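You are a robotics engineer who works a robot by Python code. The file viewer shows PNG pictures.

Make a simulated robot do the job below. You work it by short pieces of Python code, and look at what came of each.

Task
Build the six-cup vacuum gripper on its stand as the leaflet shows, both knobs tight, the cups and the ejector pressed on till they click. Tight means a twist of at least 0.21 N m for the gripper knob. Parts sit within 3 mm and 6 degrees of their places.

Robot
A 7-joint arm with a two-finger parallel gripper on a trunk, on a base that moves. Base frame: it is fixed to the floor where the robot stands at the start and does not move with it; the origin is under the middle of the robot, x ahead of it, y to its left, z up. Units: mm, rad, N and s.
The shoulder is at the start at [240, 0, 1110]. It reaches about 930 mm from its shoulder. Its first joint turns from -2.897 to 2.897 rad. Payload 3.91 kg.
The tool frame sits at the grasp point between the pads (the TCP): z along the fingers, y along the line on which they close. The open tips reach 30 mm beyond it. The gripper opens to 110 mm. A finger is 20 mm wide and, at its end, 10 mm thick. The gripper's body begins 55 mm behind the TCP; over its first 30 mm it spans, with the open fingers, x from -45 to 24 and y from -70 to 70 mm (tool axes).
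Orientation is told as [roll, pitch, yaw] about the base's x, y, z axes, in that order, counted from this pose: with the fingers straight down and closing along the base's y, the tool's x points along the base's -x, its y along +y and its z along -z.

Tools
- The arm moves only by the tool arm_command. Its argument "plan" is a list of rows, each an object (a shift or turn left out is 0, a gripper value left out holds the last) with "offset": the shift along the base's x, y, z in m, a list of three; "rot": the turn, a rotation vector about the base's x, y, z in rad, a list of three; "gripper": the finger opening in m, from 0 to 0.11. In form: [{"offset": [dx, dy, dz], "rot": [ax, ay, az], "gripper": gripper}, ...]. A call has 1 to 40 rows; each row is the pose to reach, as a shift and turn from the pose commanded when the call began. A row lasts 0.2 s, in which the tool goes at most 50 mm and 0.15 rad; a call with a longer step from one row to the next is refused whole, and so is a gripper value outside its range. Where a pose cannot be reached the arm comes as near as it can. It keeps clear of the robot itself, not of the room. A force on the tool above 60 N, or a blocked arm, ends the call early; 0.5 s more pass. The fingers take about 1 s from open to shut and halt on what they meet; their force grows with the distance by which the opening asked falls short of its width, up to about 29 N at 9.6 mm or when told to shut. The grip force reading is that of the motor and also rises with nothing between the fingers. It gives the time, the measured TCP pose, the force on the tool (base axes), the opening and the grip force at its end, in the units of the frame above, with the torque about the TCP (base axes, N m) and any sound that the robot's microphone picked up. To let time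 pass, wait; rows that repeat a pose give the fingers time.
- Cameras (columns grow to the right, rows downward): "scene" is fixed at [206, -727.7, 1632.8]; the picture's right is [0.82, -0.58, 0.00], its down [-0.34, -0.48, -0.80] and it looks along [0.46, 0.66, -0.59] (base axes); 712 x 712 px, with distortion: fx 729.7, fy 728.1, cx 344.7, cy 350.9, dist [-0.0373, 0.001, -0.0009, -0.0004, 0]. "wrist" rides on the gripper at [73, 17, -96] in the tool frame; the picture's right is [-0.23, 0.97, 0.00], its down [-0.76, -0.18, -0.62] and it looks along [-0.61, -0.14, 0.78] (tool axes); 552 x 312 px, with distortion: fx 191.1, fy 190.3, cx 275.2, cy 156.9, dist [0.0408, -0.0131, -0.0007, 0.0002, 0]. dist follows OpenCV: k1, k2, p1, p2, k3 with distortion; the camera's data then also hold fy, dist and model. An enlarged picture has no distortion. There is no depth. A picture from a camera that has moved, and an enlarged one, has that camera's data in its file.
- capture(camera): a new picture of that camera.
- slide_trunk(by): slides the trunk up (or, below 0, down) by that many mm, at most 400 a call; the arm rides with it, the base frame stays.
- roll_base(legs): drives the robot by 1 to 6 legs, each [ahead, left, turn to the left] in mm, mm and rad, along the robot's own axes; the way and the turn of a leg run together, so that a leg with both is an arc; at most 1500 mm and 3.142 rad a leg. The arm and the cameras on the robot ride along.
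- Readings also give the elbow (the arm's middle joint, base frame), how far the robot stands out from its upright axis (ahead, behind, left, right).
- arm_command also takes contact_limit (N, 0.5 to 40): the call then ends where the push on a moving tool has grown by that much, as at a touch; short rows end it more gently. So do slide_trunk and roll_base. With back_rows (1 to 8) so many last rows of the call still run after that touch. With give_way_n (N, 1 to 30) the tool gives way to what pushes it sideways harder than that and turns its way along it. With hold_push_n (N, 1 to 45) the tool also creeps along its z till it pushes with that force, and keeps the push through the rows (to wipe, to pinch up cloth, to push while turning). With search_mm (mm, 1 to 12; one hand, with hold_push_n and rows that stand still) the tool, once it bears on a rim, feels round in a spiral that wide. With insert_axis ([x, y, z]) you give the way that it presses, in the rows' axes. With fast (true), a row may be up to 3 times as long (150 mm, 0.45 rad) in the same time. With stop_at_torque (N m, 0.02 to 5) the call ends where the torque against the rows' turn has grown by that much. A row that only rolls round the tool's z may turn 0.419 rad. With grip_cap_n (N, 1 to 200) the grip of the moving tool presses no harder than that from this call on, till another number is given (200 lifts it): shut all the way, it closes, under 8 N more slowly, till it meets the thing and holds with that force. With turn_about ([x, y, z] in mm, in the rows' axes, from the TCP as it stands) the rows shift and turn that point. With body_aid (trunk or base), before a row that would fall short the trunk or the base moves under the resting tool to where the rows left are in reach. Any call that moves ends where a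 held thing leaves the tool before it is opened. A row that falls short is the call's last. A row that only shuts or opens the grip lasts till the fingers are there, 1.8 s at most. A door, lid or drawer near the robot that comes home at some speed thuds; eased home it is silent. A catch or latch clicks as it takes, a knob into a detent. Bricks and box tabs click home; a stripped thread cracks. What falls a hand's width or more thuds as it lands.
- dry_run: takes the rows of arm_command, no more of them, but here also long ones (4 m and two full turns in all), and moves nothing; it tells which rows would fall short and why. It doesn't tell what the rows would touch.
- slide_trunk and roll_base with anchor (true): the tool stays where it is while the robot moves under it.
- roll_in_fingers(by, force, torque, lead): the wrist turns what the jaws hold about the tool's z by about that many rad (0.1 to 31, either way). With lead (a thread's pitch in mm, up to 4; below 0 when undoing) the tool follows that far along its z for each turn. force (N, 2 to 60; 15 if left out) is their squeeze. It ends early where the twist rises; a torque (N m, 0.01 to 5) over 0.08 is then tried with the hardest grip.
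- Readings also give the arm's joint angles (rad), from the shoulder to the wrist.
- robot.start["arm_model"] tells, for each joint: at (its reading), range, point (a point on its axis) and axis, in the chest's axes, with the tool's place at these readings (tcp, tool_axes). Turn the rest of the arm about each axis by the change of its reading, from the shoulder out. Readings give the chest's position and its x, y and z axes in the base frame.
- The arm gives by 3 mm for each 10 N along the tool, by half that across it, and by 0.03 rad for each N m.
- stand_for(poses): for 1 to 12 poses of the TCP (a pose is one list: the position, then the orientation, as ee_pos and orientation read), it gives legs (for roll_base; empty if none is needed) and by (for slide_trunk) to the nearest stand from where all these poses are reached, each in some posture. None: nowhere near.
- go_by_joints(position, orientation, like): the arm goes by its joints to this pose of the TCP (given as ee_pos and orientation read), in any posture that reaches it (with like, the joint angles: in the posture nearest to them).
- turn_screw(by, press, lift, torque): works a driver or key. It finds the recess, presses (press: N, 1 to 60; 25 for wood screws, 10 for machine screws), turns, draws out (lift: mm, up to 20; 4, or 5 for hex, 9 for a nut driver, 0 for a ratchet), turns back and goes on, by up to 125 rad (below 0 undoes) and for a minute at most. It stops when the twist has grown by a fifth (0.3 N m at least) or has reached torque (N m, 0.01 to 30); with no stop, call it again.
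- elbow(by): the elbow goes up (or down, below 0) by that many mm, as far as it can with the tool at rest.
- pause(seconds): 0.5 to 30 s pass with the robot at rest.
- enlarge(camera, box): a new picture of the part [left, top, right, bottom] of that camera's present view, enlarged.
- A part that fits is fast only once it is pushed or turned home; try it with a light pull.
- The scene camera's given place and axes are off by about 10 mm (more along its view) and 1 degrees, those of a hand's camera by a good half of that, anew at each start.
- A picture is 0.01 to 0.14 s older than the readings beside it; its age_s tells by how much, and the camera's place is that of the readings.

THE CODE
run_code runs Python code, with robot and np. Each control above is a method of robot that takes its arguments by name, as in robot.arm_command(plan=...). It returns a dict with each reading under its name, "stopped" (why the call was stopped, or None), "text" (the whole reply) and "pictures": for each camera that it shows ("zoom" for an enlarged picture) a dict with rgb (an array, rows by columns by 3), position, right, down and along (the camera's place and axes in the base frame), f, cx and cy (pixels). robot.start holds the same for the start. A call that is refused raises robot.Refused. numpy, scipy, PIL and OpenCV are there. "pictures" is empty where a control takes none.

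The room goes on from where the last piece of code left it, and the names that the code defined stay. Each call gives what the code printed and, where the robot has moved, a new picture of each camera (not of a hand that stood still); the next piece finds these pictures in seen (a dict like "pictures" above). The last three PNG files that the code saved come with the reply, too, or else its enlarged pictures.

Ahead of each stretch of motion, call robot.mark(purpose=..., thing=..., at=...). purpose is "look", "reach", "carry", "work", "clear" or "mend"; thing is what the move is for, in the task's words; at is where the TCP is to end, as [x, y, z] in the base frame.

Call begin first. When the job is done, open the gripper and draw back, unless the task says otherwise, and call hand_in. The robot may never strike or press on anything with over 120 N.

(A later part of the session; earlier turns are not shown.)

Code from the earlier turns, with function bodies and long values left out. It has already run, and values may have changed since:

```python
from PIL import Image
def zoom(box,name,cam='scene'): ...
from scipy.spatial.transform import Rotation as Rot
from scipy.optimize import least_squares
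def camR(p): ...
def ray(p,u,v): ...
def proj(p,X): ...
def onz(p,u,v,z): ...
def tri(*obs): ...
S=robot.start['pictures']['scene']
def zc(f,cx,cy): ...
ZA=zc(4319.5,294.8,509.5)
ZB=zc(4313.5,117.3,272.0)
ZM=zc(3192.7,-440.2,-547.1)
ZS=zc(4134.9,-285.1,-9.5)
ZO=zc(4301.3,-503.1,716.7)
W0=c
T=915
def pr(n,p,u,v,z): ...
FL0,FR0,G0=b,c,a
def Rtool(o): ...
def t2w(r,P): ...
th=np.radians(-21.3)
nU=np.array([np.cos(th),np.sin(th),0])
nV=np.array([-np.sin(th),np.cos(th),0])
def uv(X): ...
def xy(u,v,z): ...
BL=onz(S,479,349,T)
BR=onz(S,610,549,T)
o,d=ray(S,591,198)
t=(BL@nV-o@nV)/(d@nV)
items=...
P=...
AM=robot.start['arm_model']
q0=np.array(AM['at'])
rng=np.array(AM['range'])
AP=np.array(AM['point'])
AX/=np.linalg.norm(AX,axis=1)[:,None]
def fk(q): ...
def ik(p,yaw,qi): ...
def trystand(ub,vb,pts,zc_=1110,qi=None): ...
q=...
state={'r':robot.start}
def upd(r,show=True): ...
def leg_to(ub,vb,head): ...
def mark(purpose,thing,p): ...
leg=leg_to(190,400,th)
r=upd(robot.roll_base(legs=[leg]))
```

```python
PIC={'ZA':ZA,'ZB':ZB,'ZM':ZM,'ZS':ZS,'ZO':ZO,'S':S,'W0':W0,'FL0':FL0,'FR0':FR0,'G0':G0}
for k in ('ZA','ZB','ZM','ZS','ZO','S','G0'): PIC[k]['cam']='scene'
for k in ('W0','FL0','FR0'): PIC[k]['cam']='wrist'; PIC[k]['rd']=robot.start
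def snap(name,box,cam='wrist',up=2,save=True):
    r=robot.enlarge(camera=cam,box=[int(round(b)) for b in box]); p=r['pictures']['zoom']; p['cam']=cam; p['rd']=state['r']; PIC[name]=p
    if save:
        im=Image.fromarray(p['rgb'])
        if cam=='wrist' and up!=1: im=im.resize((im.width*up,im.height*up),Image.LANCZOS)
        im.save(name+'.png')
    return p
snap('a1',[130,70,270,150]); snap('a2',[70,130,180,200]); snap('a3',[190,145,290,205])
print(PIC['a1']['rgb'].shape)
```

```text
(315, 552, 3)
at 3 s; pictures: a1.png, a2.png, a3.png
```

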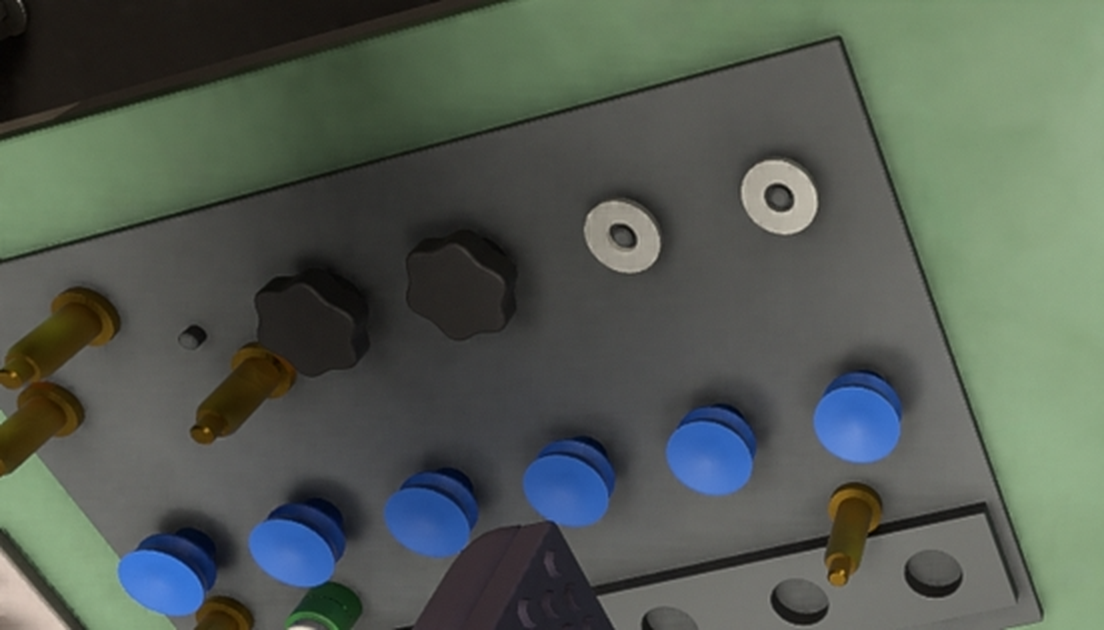

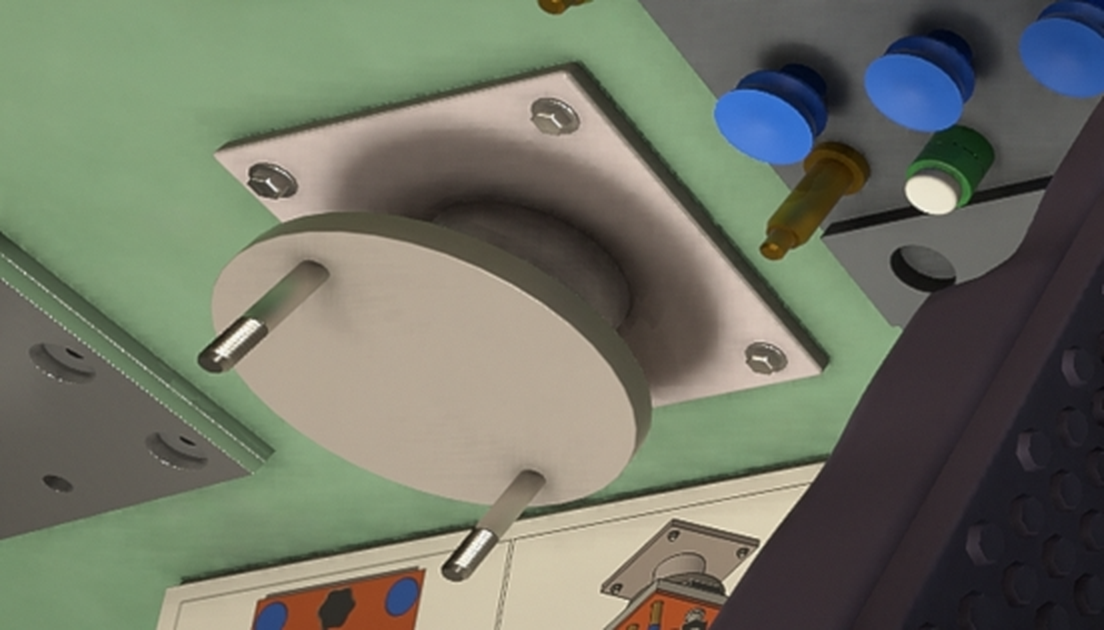

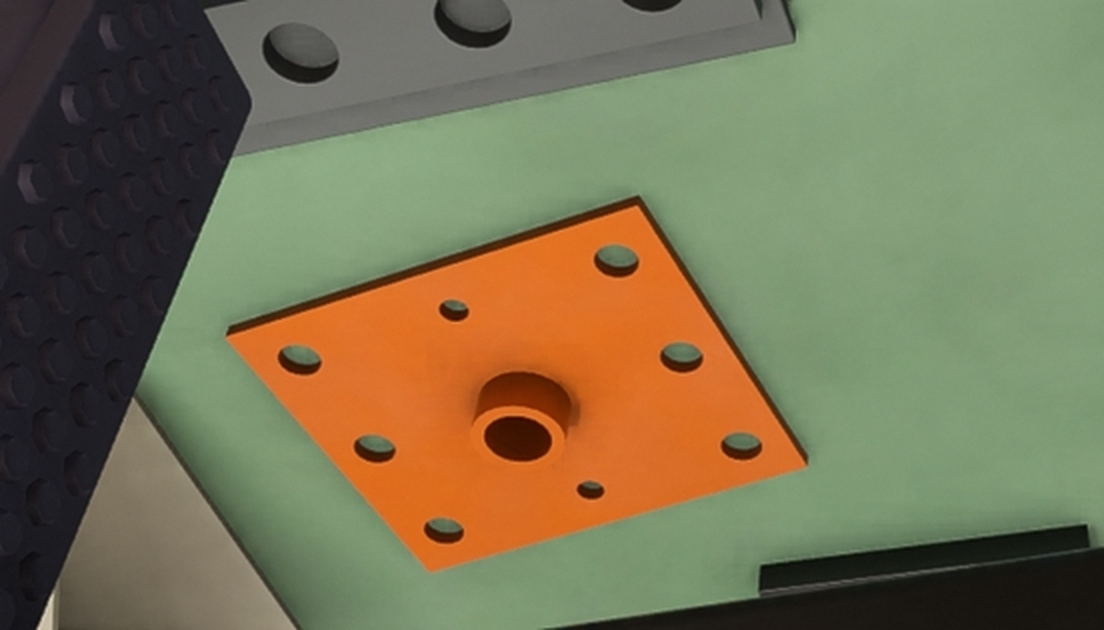

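```python
OBS=[]  # (pic, name, u, v, sigma)
def add(pic,d,up=1,sig=1.0):
    for n,(a,b) in d.items():
        OBS[:]=[o for o in OBS if not(o[0]==pic and o[1]==n)]
        OBS.append((pic,n,(a+.5)/up-.5,(b+.5)/up-.5,sig))
add('a1',dict(w1=(779,196),w2=(622,235),trFL=(839,39),c1=(857,425),c2=(710,458),c3=(566,490),c4=(428,520),c5=(294,551),c6=(163,579),s1=(837,577),s3=(203,433),s4=(9,377),rk1=(933,573),rk2=(800,601)),2)
add('a2',dict(c6=(766,126),c5=(914,94),ej=(931,191),s6=(771,250),studN=(212,361),studF=(455,571),bFR=(216,155),bFL=(566,69),bBL=(823,373),mhN=(58,483),rk6=(923,268)),2)
add('a3',dict(oFR=(227,335),oFL=(638,204),oBL=(808,464),oL1=(616,260),oL2=(681,356),oL3=(741,445),oR1=(299,359),oR2=(375,448),oR3=(443,530),ohN=(453,309),ohF=(590,489),oc=(518,438)),2)
add('ZO',dict(oFL=(62,365),oBL=(401,288),oFR=(300,612),oL1=(136,378),oL2=(259,349),oL3=(380,321),oR1=(324,569),ohN=(225,471),ohF=(478,410),oc=(359,399),barL=(530,136)))
add('ZS',dict(studN=(201,155),studF=(547,100),bFL=(23,288),bFR=(184,632),bBR=(677,541),rk6=(261,66)))
add('ZA',dict(w1=(152,161),w2=(189,249),trFL=(24,156),c1=(372,96),c2=(416,181),c3=(463,270),c4=(512,367),c5=(565,469),c6=(621,578),s1=(517,49),s3=(358,401),s4=(292,510),rk1=(586,111),rk2=(635,195)))
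add('ZB',dict(s2=(458,42),s3=(181,164),s4=(114,273),s5=(241,333),s6=(563,275),ej=(524,248),trFR=(85,546),c6=(443,343)))
add('ZM',dict(mhN=(199,377),mhF=(492,297),mFL=(33,192),mBL=(416,95),mBR=(691,495),mFR=(268,620)))
add('W0',dict(w1=(413.5,149.5),w2=(361,145),trFL=(451,115),trFR=(111,85),ej=(179.5,213),c6=(143.5,187),c5=(196.5,191),c4=(248,195),c3=(299,199)))
add('FL0',dict(mhN=(76.5,169),mhF=(110.5,220.5),mFL=(141,156),mBL=(176,231)),sig=1.5)
# finger tip inner corners, tool frame
FOBS=[('FL0',(10,-55,30),346,47),('FL0',(-10,-55,30),375,98),('FR0',(10,55,30),163,42),('FR0',(-10,55,30),162,100)]
CAL={'wrist':np.zeros(6),'scene':np.zeros(6)}
def cor(p,cal=None,dp=None):
    if isinstance(p,str): p=PIC[p]
    c=(cal or CAL)[p['cam']]; R=camR(p); U,_,Vt=np.linalg.svd(R); R=U@Vt
    pos=np.array(p['position'],float)+R.T@c[:3]; R2=Rot.from_rotvec(c[3:]).as_matrix().T@R
    if dp is not None:
        Q=Rot.from_rotvec(dp[3:]).as_matrix(); e=np.array(p['rd']['ee_pos']); pos=e+Q@(pos-e)+dp[:3]; R2=R2@Q.T
    q=dict(p); q.update(position=pos,right=R2[0],down=R2[1],along=R2[2]); return q
_w=robot.start['pictures']['wrist']
RCT=camR(_w)@Rtool(robot.start['orientation'])   # camera axes in tool frame (nominal, rough)
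_a=np.array([-0.6075,-0.1415,0.7816]); print(RCT)
PT={}; DP={}
def BA(verbose=True,psig=0.35,rsig=0.0008):
    names=sorted({o[1] for o in OBS if len({(PIC[x[0]]['cam'],PIC[x[0]].get('rd',{}).get('time_s')) for x in OBS if x[1]==o[1]})>1})
    ob=[o for o in OBS if o[1] in names]
    ts=sorted({PIC[o[0]]['rd']['time_s'] for o in ob if PIC[o[0]]['cam']=='wrist'})
    X0=[PT[n] if n in PT else tri(*[(cor(o[0]),o[2],o[3]) for o in ob if o[1]==n])[0] for n in names]
    x0=np.r_[CAL['wrist'],CAL['scene'],np.ravel(X0),np.ravel([DP.get(t,np.zeros(6)) for t in ts])]
    pics=sorted({o[0] for o in ob}); grp={k:[o for o in ob if o[0]==k] for k in pics}
    idx={k:[names.index(o[1]) for o in g] for k,g in grp.items()}; UV={k:np.array([[o[2],o[3]] for o in g]) for k,g in grp.items()}; SG={k:np.array([[o[4]] for o in g]) for k,g in grp.items()}
    n3=3*len(names)
    def f(x,det=False):
        cal={'wrist':x[:6],'scene':x[6:12]}; X=x[12:12+n3].reshape(-1,3); D=x[12+n3:].reshape(-1,6); out=[]; dd={}
        for k in pics:
            dp=D[ts.index(PIC[k]['rd']['time_s'])] if PIC[k]['cam']=='wrist' else None
            e=(proj(cor(k,cal,dp),X[idx[k]])-UV[k]); dd[k]=e; out.append((e/SG[k]).ravel())
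        for k,P,a,b in FOBS:
            e=proj(cor(k,cal),t2w(PIC[k]['rd'],P))[0]-[a,b]; dd['f'+k+str(P)]=e; out.append(e/4.)
        for fn in EXTRA: out.append(np.atleast_1d(fn(dict(zip(names,X)),cal)))
        out+= [x[:3]/5,x[3:6]/0.01,x[6:9]/12,x[9:12]/0.017,(D[:,:3]/psig).ravel(),(D[:,3:]/rsig).ravel()]
        return dd if det else np.concatenate(out)
    s=least_squares(f,x0,x_scale='jac',loss='soft_l1',f_scale=2.0)
    x=s.x; CAL['wrist']=x[:6];CAL['scene']=x[6:12]
    for n,X in zip(names,x[12:12+n3].reshape(-1,3)): PT[n]=X
    for t,d in zip(ts,x[12+n3:].reshape(-1,6)): DP[t]=d
    C=np.linalg.inv(s.jac.T@s.jac); sd=np.sqrt(np.diag(C))
    print('cost',s.cost,'wrist',x[:3],np.degrees(x[3:6]),'sd',sd[:3],np.degrees(sd[3:6])); print('scene',x[6:9],np.degrees(x[9:12]),'sd',sd[6:9])
    dd=f(x,True)
    for k,e in dd.items():
        if k in grp:
            bad=[(o[1],ee.round(1).tolist()) for o,ee in zip(grp[k],e) if np.linalg.norm(ee)>2*o[4]]
            if verbose or bad: print(k,'rms %.2f'%np.sqrt((e**2).mean()),bad)
        elif verbose: print(k,e)
    if verbose:
        for i,n in enumerate(names): print(n,uv(PT[n]),sd[12+3*i:15+3*i])
        for t in ts: print(t,DP[t][:3],DP[t][3:]*1000)
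EXTRA=[]
BA()
```

```text
[[-0.23  0.97  0.  ]
 [-0.76 -0.18 -0.62]
 [-0.61 -0.14  0.78]]
cost 342.3400150105584 wrist [ 3.47 -1.46 -3.53] [ 0.06  0.14 -0.37] sd [1.07 1.12 1.47] [0.35 0.29 0.24]
scene [ 9.62  3.16 -1.64] [-0.92 -0.34 -1.07] sd [4.78 8.22 4.78]
FL0 rms 21.60 [('mhN', [59.5, -13.3]), ('mFL', [0.5, 3.9])]
W0 rms 0.62 []
ZA rms 0.38 []
ZB rms 0.39 []
ZM rms 0.54 []
ZO rms 0.14 []
ZS rms 0.19 []
a1 rms 0.56 []
a2 rms 26.15 [('mhN', [-1.7, -116.9])]
a3 rms 0.29 []
fFL0(10, -55, 30) [-1.29 -4.28]
fFL0(-10, -55, 30) [0.46 0.85]
fFR0(10, 55, 30) [-0.1  -1.09]
fFR0(-10, 55, 30) [0.91 4.1 ]
bFL [740.29 178.18 900.61] [2.23 2.2  4.14]
bFR [742.72  48.41 901.23] [2.51 2.37 4.78]
c1 [754.81 497.8  921.31] [1.56 1.95 3.42]
c2 [755.97 447.56 921.66] [1.63 1.94 3.42]
c3 [757.07 397.07 922.51] [1.71 1.93 3.47]
c4 [758.11 346.99 922.45] [1.8  1.93 3.57]
c5 [759.33 296.62 923.06] [1.88 1.95 3.69]
c6 [760.4  246.41 923.03] [1.97 1.98 3.86]
ej [793.64 281.05 923.38] [1.88 1.97 3.9 ]
mBL [865.05 -45.98 907.49] [2.54 2.4  5.72]
mFL [742.79 -52.73 903.4 ] [2.69 2.31 5.22]
mhF [ 853.23 -119.54  908.65] [2.66 2.5  5.98]
mhN [783.19 -95.17 861.48] [2.92 2.7  5.89]
oBL [1030.29  489.38  897.03] [1.9  2.32 4.82]
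oFL [907.27 468.95 896.81] [1.67 2.15 4.21]
oFR [931.01 326.39 897.62] [1.81 2.19 4.5 ]
oL1 [927.13 455.77 897.52] [1.69 2.16 4.31]
oL2 [971.04 463.17 897.82] [1.75 2.22 4.52]
oL3 [1015.11  470.49  898.01] [1.84 2.29 4.74]
oR1 [945.6  344.5  898.21] [1.79 2.2  4.53]
oc [980.32 407.75 913.01] [1.75 2.17 4.53]
ohF [1024.88  414.95  898.18] [1.85 2.31 4.82]
ohN [935.66 400.02 897.85] [1.73 2.17 4.39]
rk1 [825.02 499.31 905.7 ] [1.6  2.07 3.8 ]
rk2 [826.1  449.13 906.02] [1.65 2.05 3.8 ]
rk6 [830.55 247.52 907.33] [1.96 2.11 4.22]
s1 [795.54 480.21 943.54] [1.52 1.85 3.48]
s3 [704.07 310.99 944.26] [1.87 1.88 3.35]
s4 [675.18 266.5  944.85] [2.01 1.96 3.39]
s6 [790.06 240.21 945.14] [1.91 1.96 3.93]
studF [851.01 116.31 994.8 ] [1.98 2.06 4.52]
studN [760.69 113.99 994.98] [2.06 2.05 4.2 ]
trFL [649.33 525.41 895.83] [1.72 2.12 3.12]
trFR [656.05 214.77 897.58] [2.27 1.98 3.67]
w1 [684.61 496.03 907.94] [1.68 2.02 3.17]
w2 [685.57 445.63 908.23] [1.75 2.   3.18]
0.0 [-0.02  0.07 -0.12] [0.53 0.16 0.22]
3.5 [ 0.01 -0.06  0.12] [-0.6   0.06 -0.15]
at 3 s; pictures: none, as the robot has not moved
```

```python
OBS[:]=[o for o in OBS if not(o[0]=='a2' and o[1]=='mhN')]
add('a2',dict(mhF=(58,483)),2); PT.pop('mhN'); BA(False)
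Zs=cor('ZO'); print([uv(onz(Zs,*q,905)) for q in [(457,124),(577,113),(530,136),(590,298),(653,208)]])
def Rz(yaw,roll=0,pitch=0): return Rot.from_euler('xyz',[roll,pitch,yaw+th])
def cur():
    r=state['r']; return np.array(r['ee_pos'],float),Rot.from_euler('xyz',r['orientation'])
def plan_path(wps,grip=None,vmax=44.,wmax=0.135,blend=40.,gat=0.0,nmin=2,ease=2.5,start=None):
    """wps: list of (pos xyz, Rot or None). Rounded corners, eased ends. Rows relative to present pose."""
    p0,R0=start or cur(); pts=[np.zeros(6)]
    for p,R in wps:
        rv=pts[-1][3:] if R is None else (R*R0.inv()).as_rotvec()
        pts.append(np.r_[np.array(p)-p0,rv])
    pts=np.array(pts); dense=[pts[0]]
    for i in range(1,len(pts)-1):
        a,b,c=pts[i-1],pts[i],pts[i+1]
        la=np.linalg.norm((b-a)[:3])+1e-9; lc=np.linalg.norm((c-b)[:3])+1e-9
        bl=blend[i-1] if isinstance(blend,(list,tuple)) else blend
        A=b+(a-b)*min(bl/la,0.5); C=b+(c-b)*min(bl/lc,0.5)
        for t in np.linspace(0,1,15): dense.append((1-t)**2*A+2*t*(1-t)*b+t*t*C)
    dense.append(pts[-1]); dense=np.array(dense); d=np.diff(dense,axis=0)
    ds=np.maximum(np.linalg.norm(d[:,:3],axis=1)/vmax,np.linalg.norm(d[:,3:],axis=1)/wmax)+1e-9
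    s=np.r_[0,np.cumsum(ds)]; L=s[-1]
    for N in range(max(nmin,int(np.ceil(L))),80):
        k=np.arange(N)+0.5; w=np.minimum(1,np.minimum(k,N-k)/ease)
        if w.sum()>=L: break
    ss=np.cumsum(w)/w.sum()*L
    rows=[]
    for i,x in enumerate(ss):
        v=np.array([np.interp(x,s,dense[:,j]) for j in range(6)])
        row={'offset':[float(a) for a in v[:3]/1000],'rot':[float(a) for a in v[3:]]}
        if grip is not None and i>=gat*N: row['gripper']=grip/1000
        rows.append(row)
    return rows
def go(wps,grip=None,dry=False,cmd={},**k):
    rows=plan_path(wps,grip,**k)
    d=robot.dry_run(plan=rows)
    if dry: print(len(rows),d['text']); return d
    if 'short' in d['text'] and 'no row' not in d['text'].lower() and 'none' not in d['text'].lower(): print('DRY:',d['text'])
    return upd(robot.arm_command(plan=rows,**cmd))
go([(xy(1104,515,1010),Rz(-1.62))],grip=64,dry=True)
go([(xy(1104,515,926),Rz(-1.62))],grip=64,dry=True)
```

```text
cost 16.764482042509698 wrist [ 2.49 -1.56 -3.62] [ 0.01  0.46 -0.23] sd [1.06 1.08 1.47] [0.33 0.28 0.24]
scene [ 8.31  2.65 -3.2 ] [-0.88 -0.29 -0.81] sd [4.77 8.2  4.56]
FL0 rms 1.31 [('mFL', [0.5, 3.3])]
a2 rms 0.60 [('bFR', [-0.4, -2.0])]
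[array([1086.08,  573.81,  905.  ]), array([1129.61,  572.03,  905.  ]), array([1107.14,  560.73,  905.  ]), array([1082.48,  459.13,  905.  ]), array([1127.19,  507.17,  905.  ])]
15 every row is in reach
16 every row is in reach
at 3 s; pictures: scene, wrist
```

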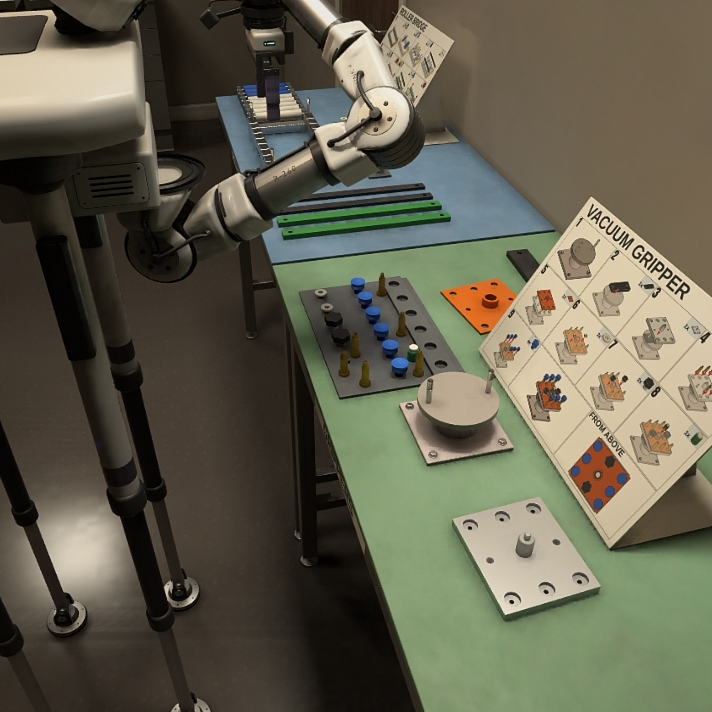

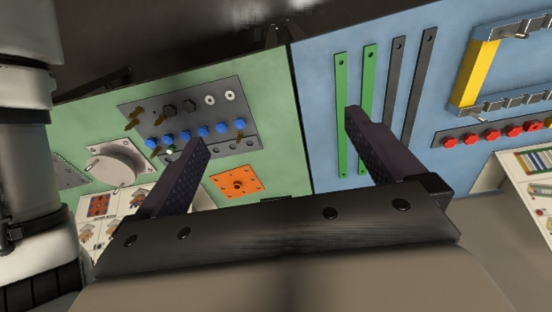

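```python
def go(wps,grip=None,dry=False,cmd={},**k):
    rows=plan_path(wps,grip,**k)
    d=robot.dry_run(plan=rows)
    if dry or 'every row is in reach' not in d['text']:
        print('DRY',len(rows),d['text']); return None
    return upd(robot.arm_command(plan=rows,**cmd))
def box_at(X,w=110,cam='wrist'):
    p=dict(state.get('full_'+cam) or robot.capture(camera=cam)['pictures'][cam]); p['cam']=cam
    c=proj(cor(p),X).mean(0); H,W=p['rgb'].shape[:2]; h=w*H/W
    x0=np.clip(c[0]-w/2,0,W-w); y0=np.clip(c[1]-h/2,0,H-h); return [x0,y0,x0+w,y0+h]
mark('reach','black spacer bar',xy(1105,516,926))
r=go([(xy(1105,516,1015),Rz(-1.602))],grip=64)
snap('b1',box_at(xy(1105,516,905),170)); snap('b2',box_at(xy(980,407,900),110)); snap('b3',box_at(xy(760,420,920),130))
```

```text
t 7.0 uvz [1104.93  514.09 1014.8 ] rpy(yaw rel) [0.0010 -0.0040 -1.5962] F [-0.1 -0.3  0.1] M [-0.01 -0.01  0.  ] w 64.0 gf 0.0 q [ 0.23  1.75 -1.59  0.79 -1.43  1.68 -0.98] STOP: None
    joints allow a turn about the tool's z of: [4.014, -1.92]
at 7 s; pictures: scene, wrist, b1.png, b2.png, b3.png
```

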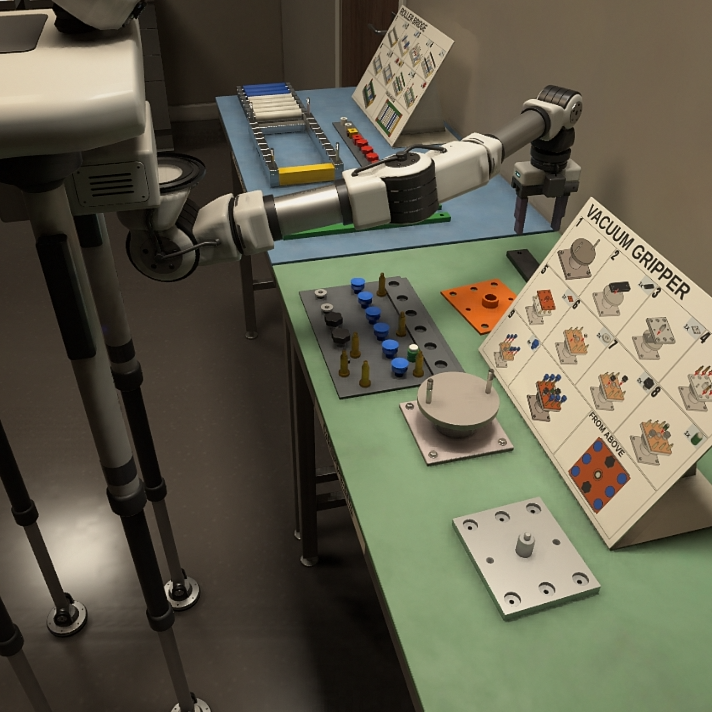

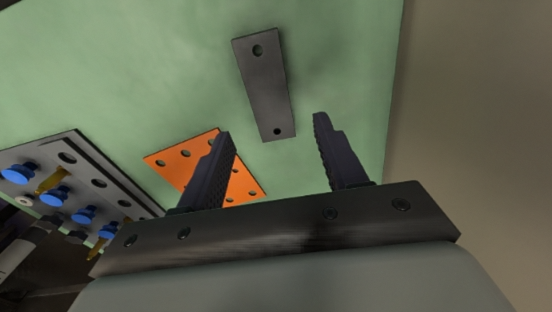

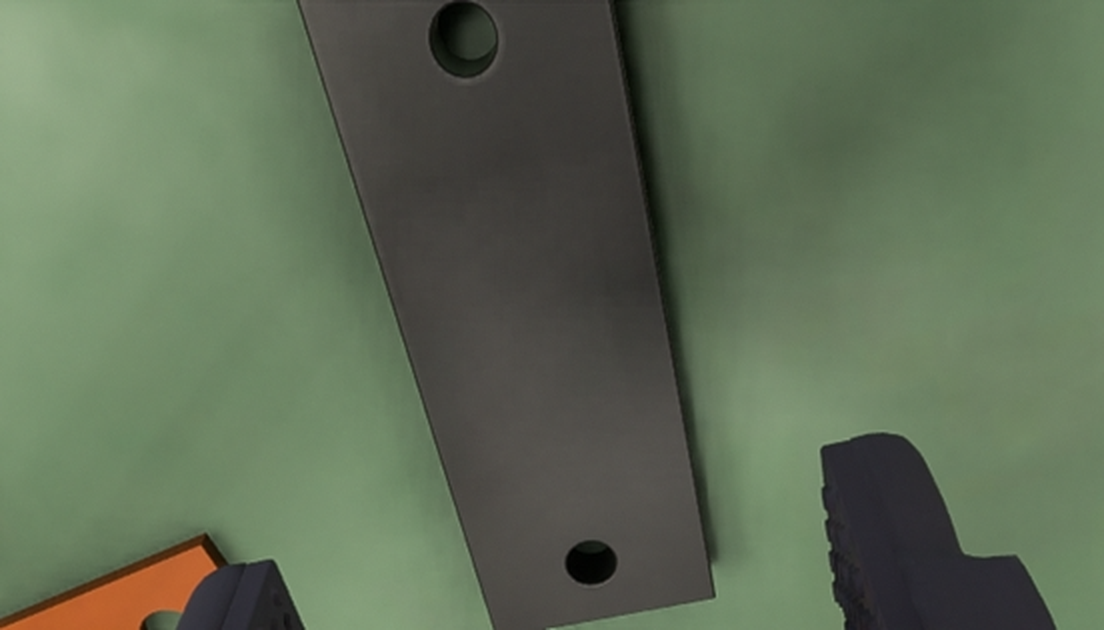

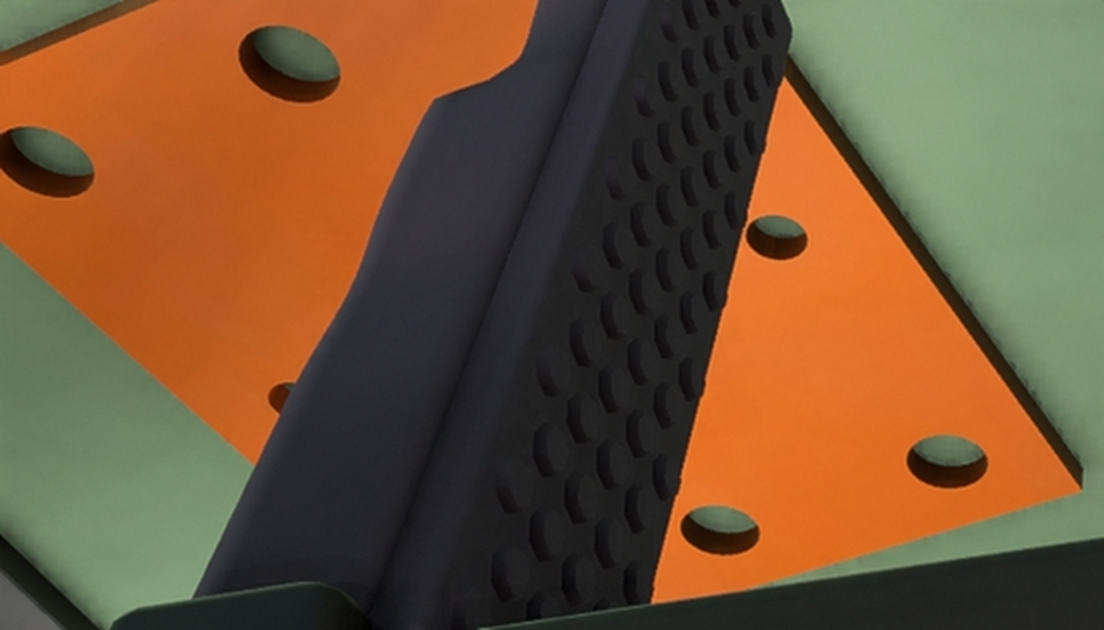

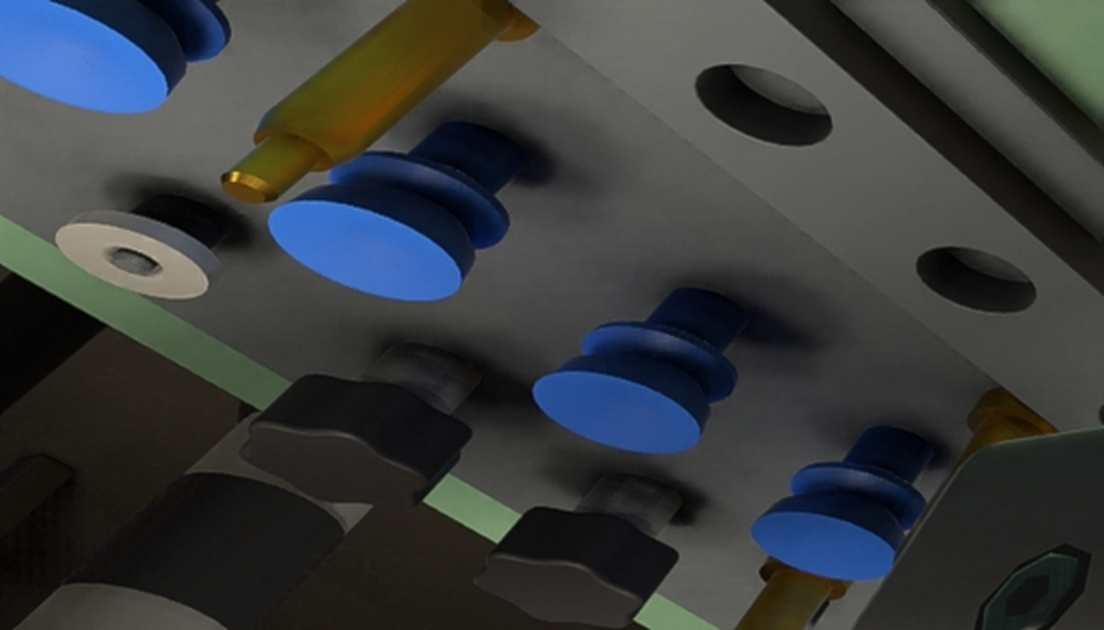

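```python
add('b1',dict(barL=(463,39),barR=(591,562),oBL=(205,544)),2)
add('b2',dict(oL1=(47,162),oL2=(289,63),ohF=(777,237),oR3=(947,461),oR2=(720,530),oBR=(1082,490)),2)
add('b3',dict(c2=(365,250),c3=(617,411),c4=(823,545),w2=(133,260),s1=(247,185),rk2=(763,104)),2,1.5)
add('a3',dict(oBR=(431,572)),2)
BA()
def snapg(name,box,cam='wrist',gamma=0.5):
    p=snap(name,box,cam,save=False); im=(255*(p['rgb']/255.)**gamma).astype(np.uint8); im=Image.fromarray(im)
    if cam=='wrist': im=im.resize((im.width*2,im.height*2),Image.LANCZOS)
    im.save(name+'.png'); return p
snapg('b4',[180,120,272,172]); snapg('b5',[280,100,372,152]); snap('b6',[210,20,310,77])
```

```text
cost 26.377854644719292 wrist [ 2.27 -2.09 -5.28] [-0.13  0.39 -0.11] sd [0.74 0.71 1.46] [0.11 0.1  0.14]
scene [3.7  1.52 0.64] [-0.77 -0.19 -0.79] sd [3.59 4.64 3.09]
FL0 rms 1.30 [('mFL', [0.5, 3.4])]
W0 rms 0.64 []
ZA rms 0.37 []
ZB rms 0.39 []
ZM rms 0.11 []
ZO rms 0.18 []
ZS rms 0.19 []
a1 rms 0.38 []
a2 rms 0.57 []
a3 rms 0.31 []
b1 rms 0.40 []
b2 rms 0.20 []
b3 rms 0.40 []
fFL0(10, -55, 30) [ 2.36 -2.29]
fFL0(-10, -55, 30) [3.71 2.  ]
fFR0(10, 55, 30) [-0.98  0.52]
fFR0(-10, 55, 30) [0.08 4.62]
bFL [737.66 181.94 903.56] [0.91 0.87 1.65]
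bFR [739.67  52.9  903.19] [1.04 1.11 1.77]
barL [1103.44  560.35  909.45] [0.76 0.88 1.79]
c1 [753.15 499.07 926.29] [0.89 0.76 1.49]
c2 [754.04 449.09 926.55] [0.82 0.66 1.46]
c3 [755.11 399.15 926.78] [0.78 0.62 1.48]
c4 [755.89 349.29 926.62] [0.76 0.62 1.51]
c5 [757.01 299.3  926.83] [0.79 0.65 1.54]
c6 [757.91 249.43 926.48] [0.8  0.7  1.57]
ej [791.16 283.59 927.05] [0.81 0.68 1.57]
mBL [861.19 -42.31 909.27] [1.47 1.28 2.32]
mFL [739.03 -48.42 905.33] [1.32 1.33 2.27]
mhF [ 849.47 -115.19  909.44] [1.28 1.36 1.98]
mhN [ 759.49 -121.82  909.42] [1.38 1.42 2.31]
oBL [1027.75  489.19  901.77] [0.78 0.75 1.57]
oBR [1050.41  348.22  902.82] [0.8  0.95 1.7 ]
oFL [905.11 469.93 901.34] [0.86 0.72 1.52]
oFR [928.32 328.08 901.4 ] [0.85 0.69 1.57]
oL1 [924.92 456.47 902.02] [0.77 0.62 1.45]
oL2 [968.7  463.89 902.22] [0.77 0.65 1.48]
oL3 [1012.75  471.05  902.31] [0.92 0.81 1.61]
oR1 [942.93 346.01 902.06] [0.86 0.69 1.57]
oR2 [986.73 353.62 902.45] [0.82 0.78 1.62]
oR3 [1030.45  360.54  902.35] [0.81 0.88 1.67]
oc [977.8  408.7  917.07] [0.86 0.73 1.57]
ohF [1022.16  415.7   902.31] [0.74 0.7  1.54]
ohN [933.2  401.27 901.99] [0.85 0.7  1.54]
rk1 [823.18 500.38 910.55] [0.9  0.78 1.51]
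rk2 [824.04 450.48 910.66] [0.81 0.64 1.45]
rk6 [827.88 250.21 910.73] [0.86 0.74 1.6 ]
s1 [793.81 481.4  948.09] [0.81 0.66 1.42]
s3 [701.98 313.96 948.05] [0.8  0.73 1.55]
s4 [673.03 270.04 948.3 ] [0.83 0.81 1.59]
s6 [787.49 243.08 948.43] [0.81 0.77 1.6 ]
studF [847.95 119.31 997.22] [0.92 1.02 1.74]
studN [757.88 117.71 997.31] [0.9  1.07 1.73]
trFL [648.13 526.96 901.3 ] [1.02 0.8  1.52]
trFR [653.34 217.69 901.83] [1.02 0.89 1.77]
w1 [683.16 497.65 913.09] [0.95 0.74 1.49]
w2 [683.88 447.57 913.28] [0.87 0.68 1.49]
0.0 [0.15 0.41 0.02] [ 0.84 -0.32  0.95]
3.5 [-0.38 -0.63  0.16] [-1.46  0.63 -0.91]
7.0 [ 0.19  0.12 -0.19] [-0.02 -0.5   0.02]
at 7 s; pictures: b4.png, b5.png, b6.png
```

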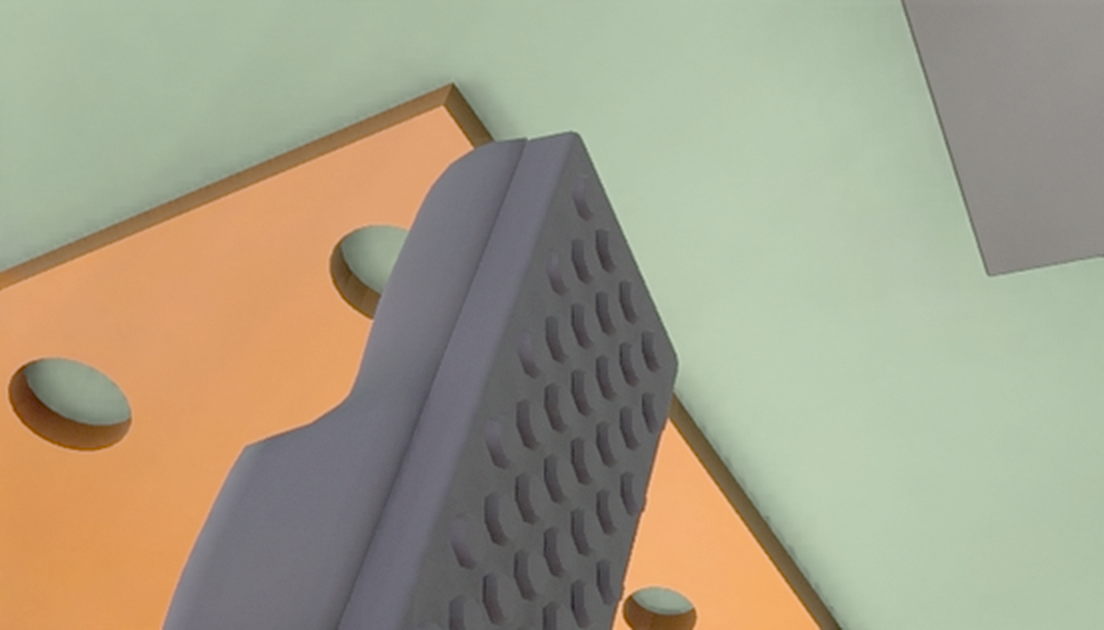

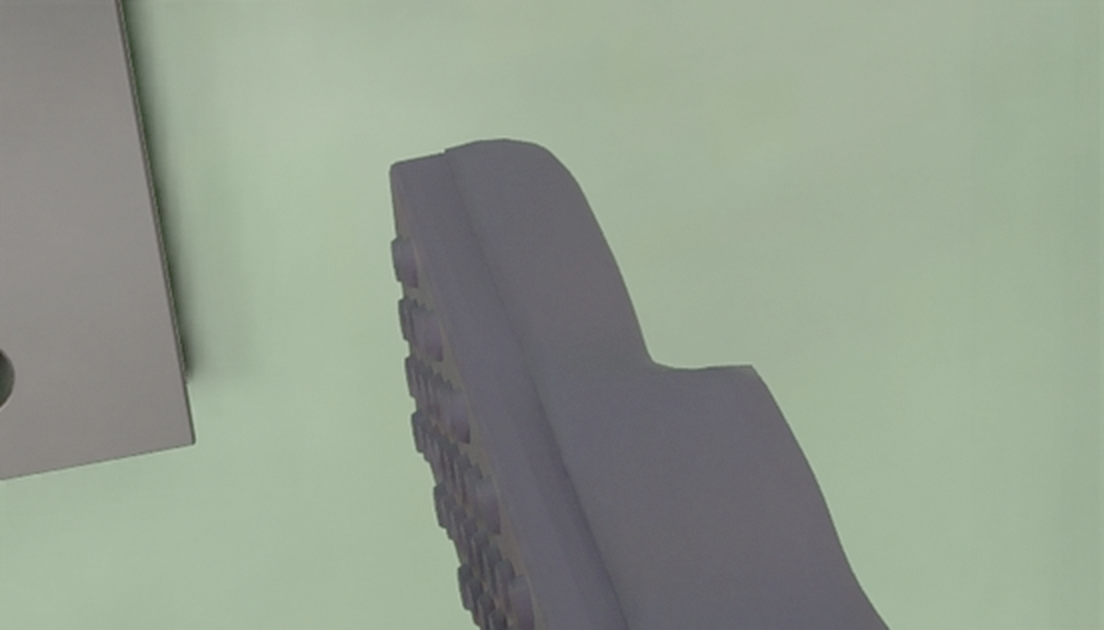

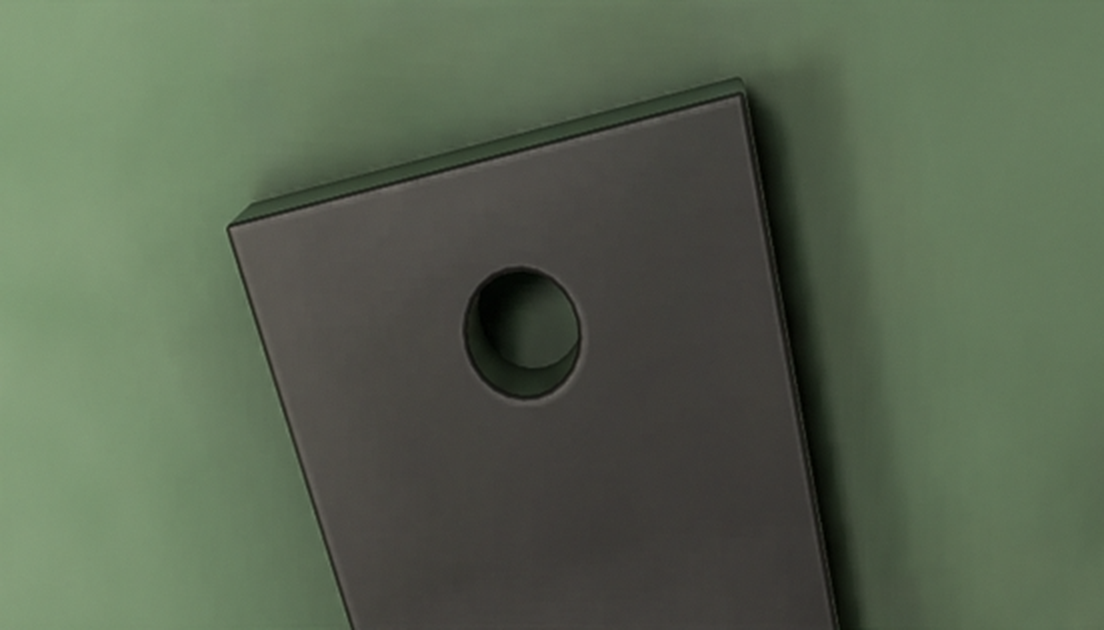

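```python
FOBS=[('FL0',1,-1,110.,346,47,1.5),('FL0',-1,-1,110.,375,98,1.5),('FR0',1,1,110.,163,42,1.5),
      ('b4',1,-1,64.,288.3,65.3,2),('b4',-1,-1,64.,338.8,180.8,2),('b5',1,1,64.,194.8,82.3,2)]
FP=np.array([9.5,0.5,30.])
def BA(verbose=True,psig=0.35,rsig=0.0008,show=None):
    global FP
    key=lambda k:(PIC[k]['cam'],PIC[k]['rd']['time_s'] if PIC[k]['cam']=='wrist' else 0)
    names=sorted({o[1] for o in OBS if len({key(x[0]) for x in OBS if x[1]==o[1]})>1})
    ob=[o for o in OBS if o[1] in names]
    ts=sorted({PIC[o[0]]['rd']['time_s'] for o in ob if PIC[o[0]]['cam']=='wrist'})
    X0=[PT[n] if n in PT else tri(*[(cor(o[0]),o[2],o[3]) for o in ob if o[1]==n])[0] for n in names]
    x0=np.r_[CAL['wrist'],CAL['scene'],FP,np.ravel(X0),np.ravel([DP.get(t,np.zeros(6)) for t in ts])]
    pics=sorted({o[0] for o in ob}); grp={k:[o for o in ob if o[0]==k] for k in pics}
    idx={k:[names.index(o[1]) for o in g] for k,g in grp.items()}; UV={k:np.array([[o[2],o[3]] for o in g]) for k,g in grp.items()}; SG={k:np.array([[o[4]] for o in g]) for k,g in grp.items()}
    n3=3*len(names)
    def f(x,det=False):
        cal={'wrist':x[:6],'scene':x[6:12]}; fp=x[12:15]; X=x[15:15+n3].reshape(-1,3); D=x[15+n3:].reshape(-1,6); out=[]; dd={}
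        for k in pics:
            dp=D[ts.index(PIC[k]['rd']['time_s'])] if PIC[k]['cam']=='wrist' else None
            e=(proj(cor(k,cal,dp),X[idx[k]])-UV[k]); dd[k]=e; out.append((e/SG[k]).ravel())
        for k,sx,sy,w,a,b,sg in FOBS:
            e=proj(cor(k,cal),t2w(PIC[k]['rd'],[sx*fp[0],sy*(w/2+fp[1]),fp[2]]))[0]-[a,b]; dd['f'+k+str((sx,sy))]=e; out.append(e/sg)
        for fn in EXTRA: out.append(np.atleast_1d(fn(dict(zip(names,X)),cal)))
        out+= [x[:3]/5,x[3:6]/0.01,x[6:9]/12,x[9:12]/0.017,(fp-[9.5,0.5,29.8])/[1,0.7,0.3],(D[:,:3]/psig).ravel(),(D[:,3:]/rsig).ravel()]
        return dd if det else np.concatenate(out)
    s=least_squares(f,x0,x_scale='jac',loss='soft_l1',f_scale=2.0,max_nfev=15)
    x=s.x; CAL['wrist']=x[:6];CAL['scene']=x[6:12]; FP=x[12:15]
    for n,X in zip(names,x[15:15+n3].reshape(-1,3)): PT[n]=X
    for t,d in zip(ts,x[15+n3:].reshape(-1,6)): DP[t]=d
    C=np.linalg.inv(s.jac.T@s.jac); sd=np.sqrt(np.diag(C))
    print('cost %.1f'%s.cost,'wrist',x[:3],np.degrees(x[3:6]),'sd',sd[:3],np.degrees(sd[3:6]),'FP',FP); print('scene',x[6:9],np.degrees(x[9:12]),'sd',sd[6:9])
    dd=f(x,True)
    for k,e in dd.items():
        if k in grp:
            bad=[(o[1],ee.round(1).tolist()) for o,ee in zip(grp[k],e) if np.linalg.norm(ee)>2*o[4]]
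            if bad: print(k,'rms %.2f'%np.sqrt((e**2).mean()),bad)
        elif verbose: print(k,e)
    for i,n in enumerate(names):
        if (verbose and show is None) or (show and n in show): print(n,uv(PT[n]),sd[15+3*i:18+3*i])
    if verbose:
        for t in ts: print(t,DP[t][:3],DP[t][3:]*1000)
add('b4',dict(oBL=(444,104),oL2=(70,404)),2)
add('b6',dict(barL=(521,332),barA=(229,229),barB=(744,94)),2); add('ZO',dict(barA=(457,124),barB=(577,113)),sig=1.5)
BA(show=['barL','barA','barB','studN','studF','oL1','mhN','mhF','trFL'])
def cw(k):
    p=PIC[k]; return cor(k,None,DP.get(p['rd']['time_s']) if p['cam']=='wrist' else None)
def up2(a,b): return (a+.5)/2-.5,(b+.5)/2-.5
zb=PT['barL'][2]
hL=onz(cw('b1'),*up2(463,39),zb); hR=onz(cw('b1'),*up2(591,562),zb); print(uv(hL),uv(hR),np.linalg.norm(hL-hR))
d=uv(hR)-uv(hL); print('centre',uv((hL+hR)/2),'yaw',np.arctan2(d[1],d[0]))
print('hole dia',np.linalg.norm(onz(cw('b6'),*up2(463,332),zb)-onz(cw('b6'),*up2(581,332),zb)))
```

```text
cost 32.4 wrist [ 1.8  -1.42 -5.75] [-0.11  0.42 -0.12] sd [0.31 0.4  1.68] [0.11 0.09 0.12] FP [ 9.48  0.63 29.81]
scene [5.07 2.67 1.2 ] [-0.7  -0.25 -0.82] sd [3.18 4.39 3.18]
FL0 rms 1.31 [('mFL', [0.5, 3.4])]
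fFL0(1, -1) [ 2.94 -1.97]
fFL0(-1, -1) [ 2.63 -0.58]
fFR0(1, 1) [2.38 0.36]
fb4(1, -1) [-1.67  1.57]
fb4(-1, -1) [-1.54  0.71]
fb5(1, 1) [-1.47 -0.11]
barA [1081.96  573.62  910.42] [0.64 0.79 1.71]
barB [1125.39  572.1   910.28] [0.64 0.8  1.83]
barL [1102.98  560.41  910.45] [0.62 0.77 1.7 ]
mhF [ 849.63 -115.08  909.98] [1.17 1.32 1.82]
mhN [ 759.78 -121.83  909.99] [1.29 1.37 2.16]
oL1 [924.68 456.45 902.87] [0.71 0.61 1.38]
studF [848.01 119.21 997.71] [0.88 0.99 1.67]
studN [758.03 117.5  997.81] [0.86 1.03 1.65]
trFL [648.04 526.74 902.16] [0.93 0.8  1.45]
0.0 [0.16 0.41 0.03] [ 0.81 -0.35  0.94]
3.5 [-0.4  -0.61  0.14] [-1.44  0.64 -0.94]
7.0 [ 0.2   0.11 -0.17] [ 0.01 -0.45  0.02]
[1102.98  560.37  910.45] [1099.69  470.8   910.45] 89.63024550671157
centre [1101.34  515.58  910.45] yaw -1.607429170419758
hole dia 10.005062124522373
at 7 s; pictures: none, as the robot has not moved
```

```python
for k in ('FL0','a1','b4'):
    p=PIC[k]; Rt=Rtool(p['rd']['orientation']); print((np.array(p['position'])-p['rd']['ee_pos'])@Rt, np.round(camR(p)@Rt,4).tolist())
def grip(w,n=1,**k): return upd(robot.arm_command(plan=[{'gripper':w/1000}]*n,**k))
mark('reach','black spacer bar',xy(1101.3,515.6,931.5))
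r=go([(xy(1101.3,515.6,931.5),Rz(-1.607))],vmax=30)
if r['stopped'] is None and abs(r['force'][2])<3:
    r=grip(0)
snap('b7',[190,40,380,150])
```

```text
[ 72.71  15.83 -96.24] [[-0.2267, 0.974, 0.0006], [-0.7612, -0.1769, -0.624], [-0.6076, -0.1419, 0.7815]]
[ 72.78  16.88 -95.24] [[-0.2246, 0.9745, -0.0023], [-0.7605, -0.1767, -0.6249], [-0.6094, -0.1387, 0.7806]]
[ 72.59  16.87 -95.97] [[-0.229, 0.9735, -0.0007], [-0.762, -0.1797, -0.6221], [-0.6058, -0.1418, 0.7829]]
t 8.4 uvz [1100.56  516.78  941.4 ] rpy(yaw rel) [-0.0010 0.0040 -1.6142] F [ 3.2 -0.6 18.8] M [ 0.09  0.59 -0.01] w 63.4 gf 0.0 q [ 0.26  1.65 -1.63  0.87 -1.46  1.58 -0.92] STOP: None
    joints allow a turn about the tool's z of: [3.84, -2.094]
at 8 s; pictures: scene, wrist, b7.png
```

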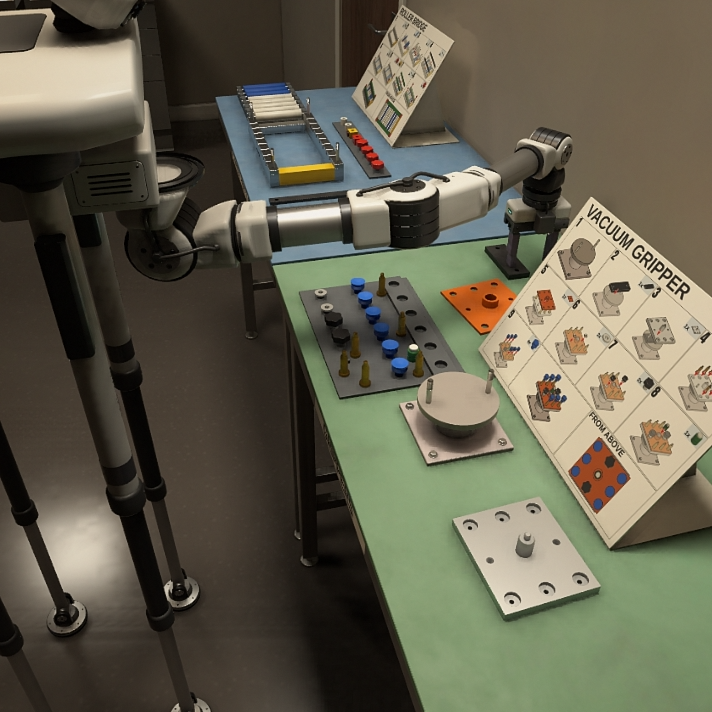

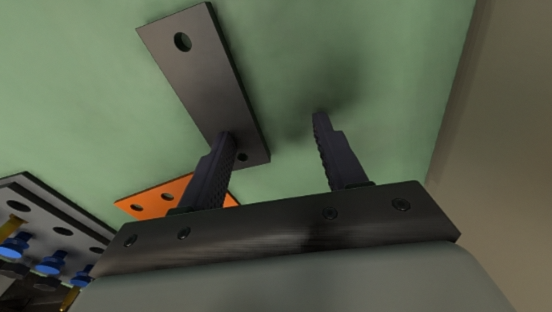

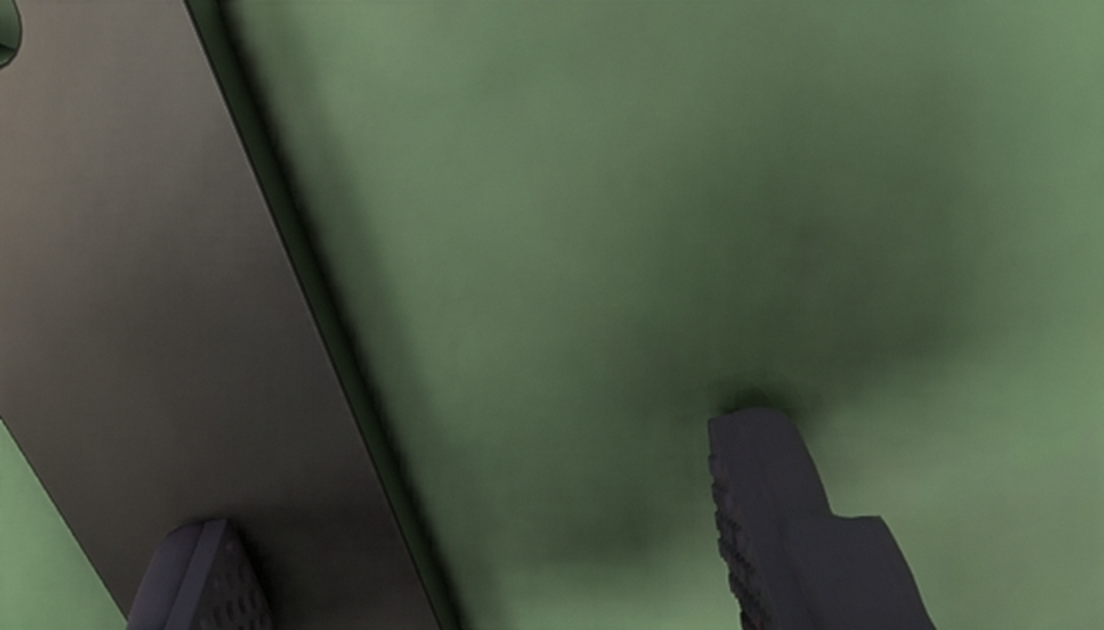

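```python
snap('b8',[120,0,290,170]); snap('b9',[470,220,590,340],'scene')
snap('b10',[290,250,530,490],'scene')
```

```text
at 8 s; pictures: b8.png, b9.png, b10.png
```

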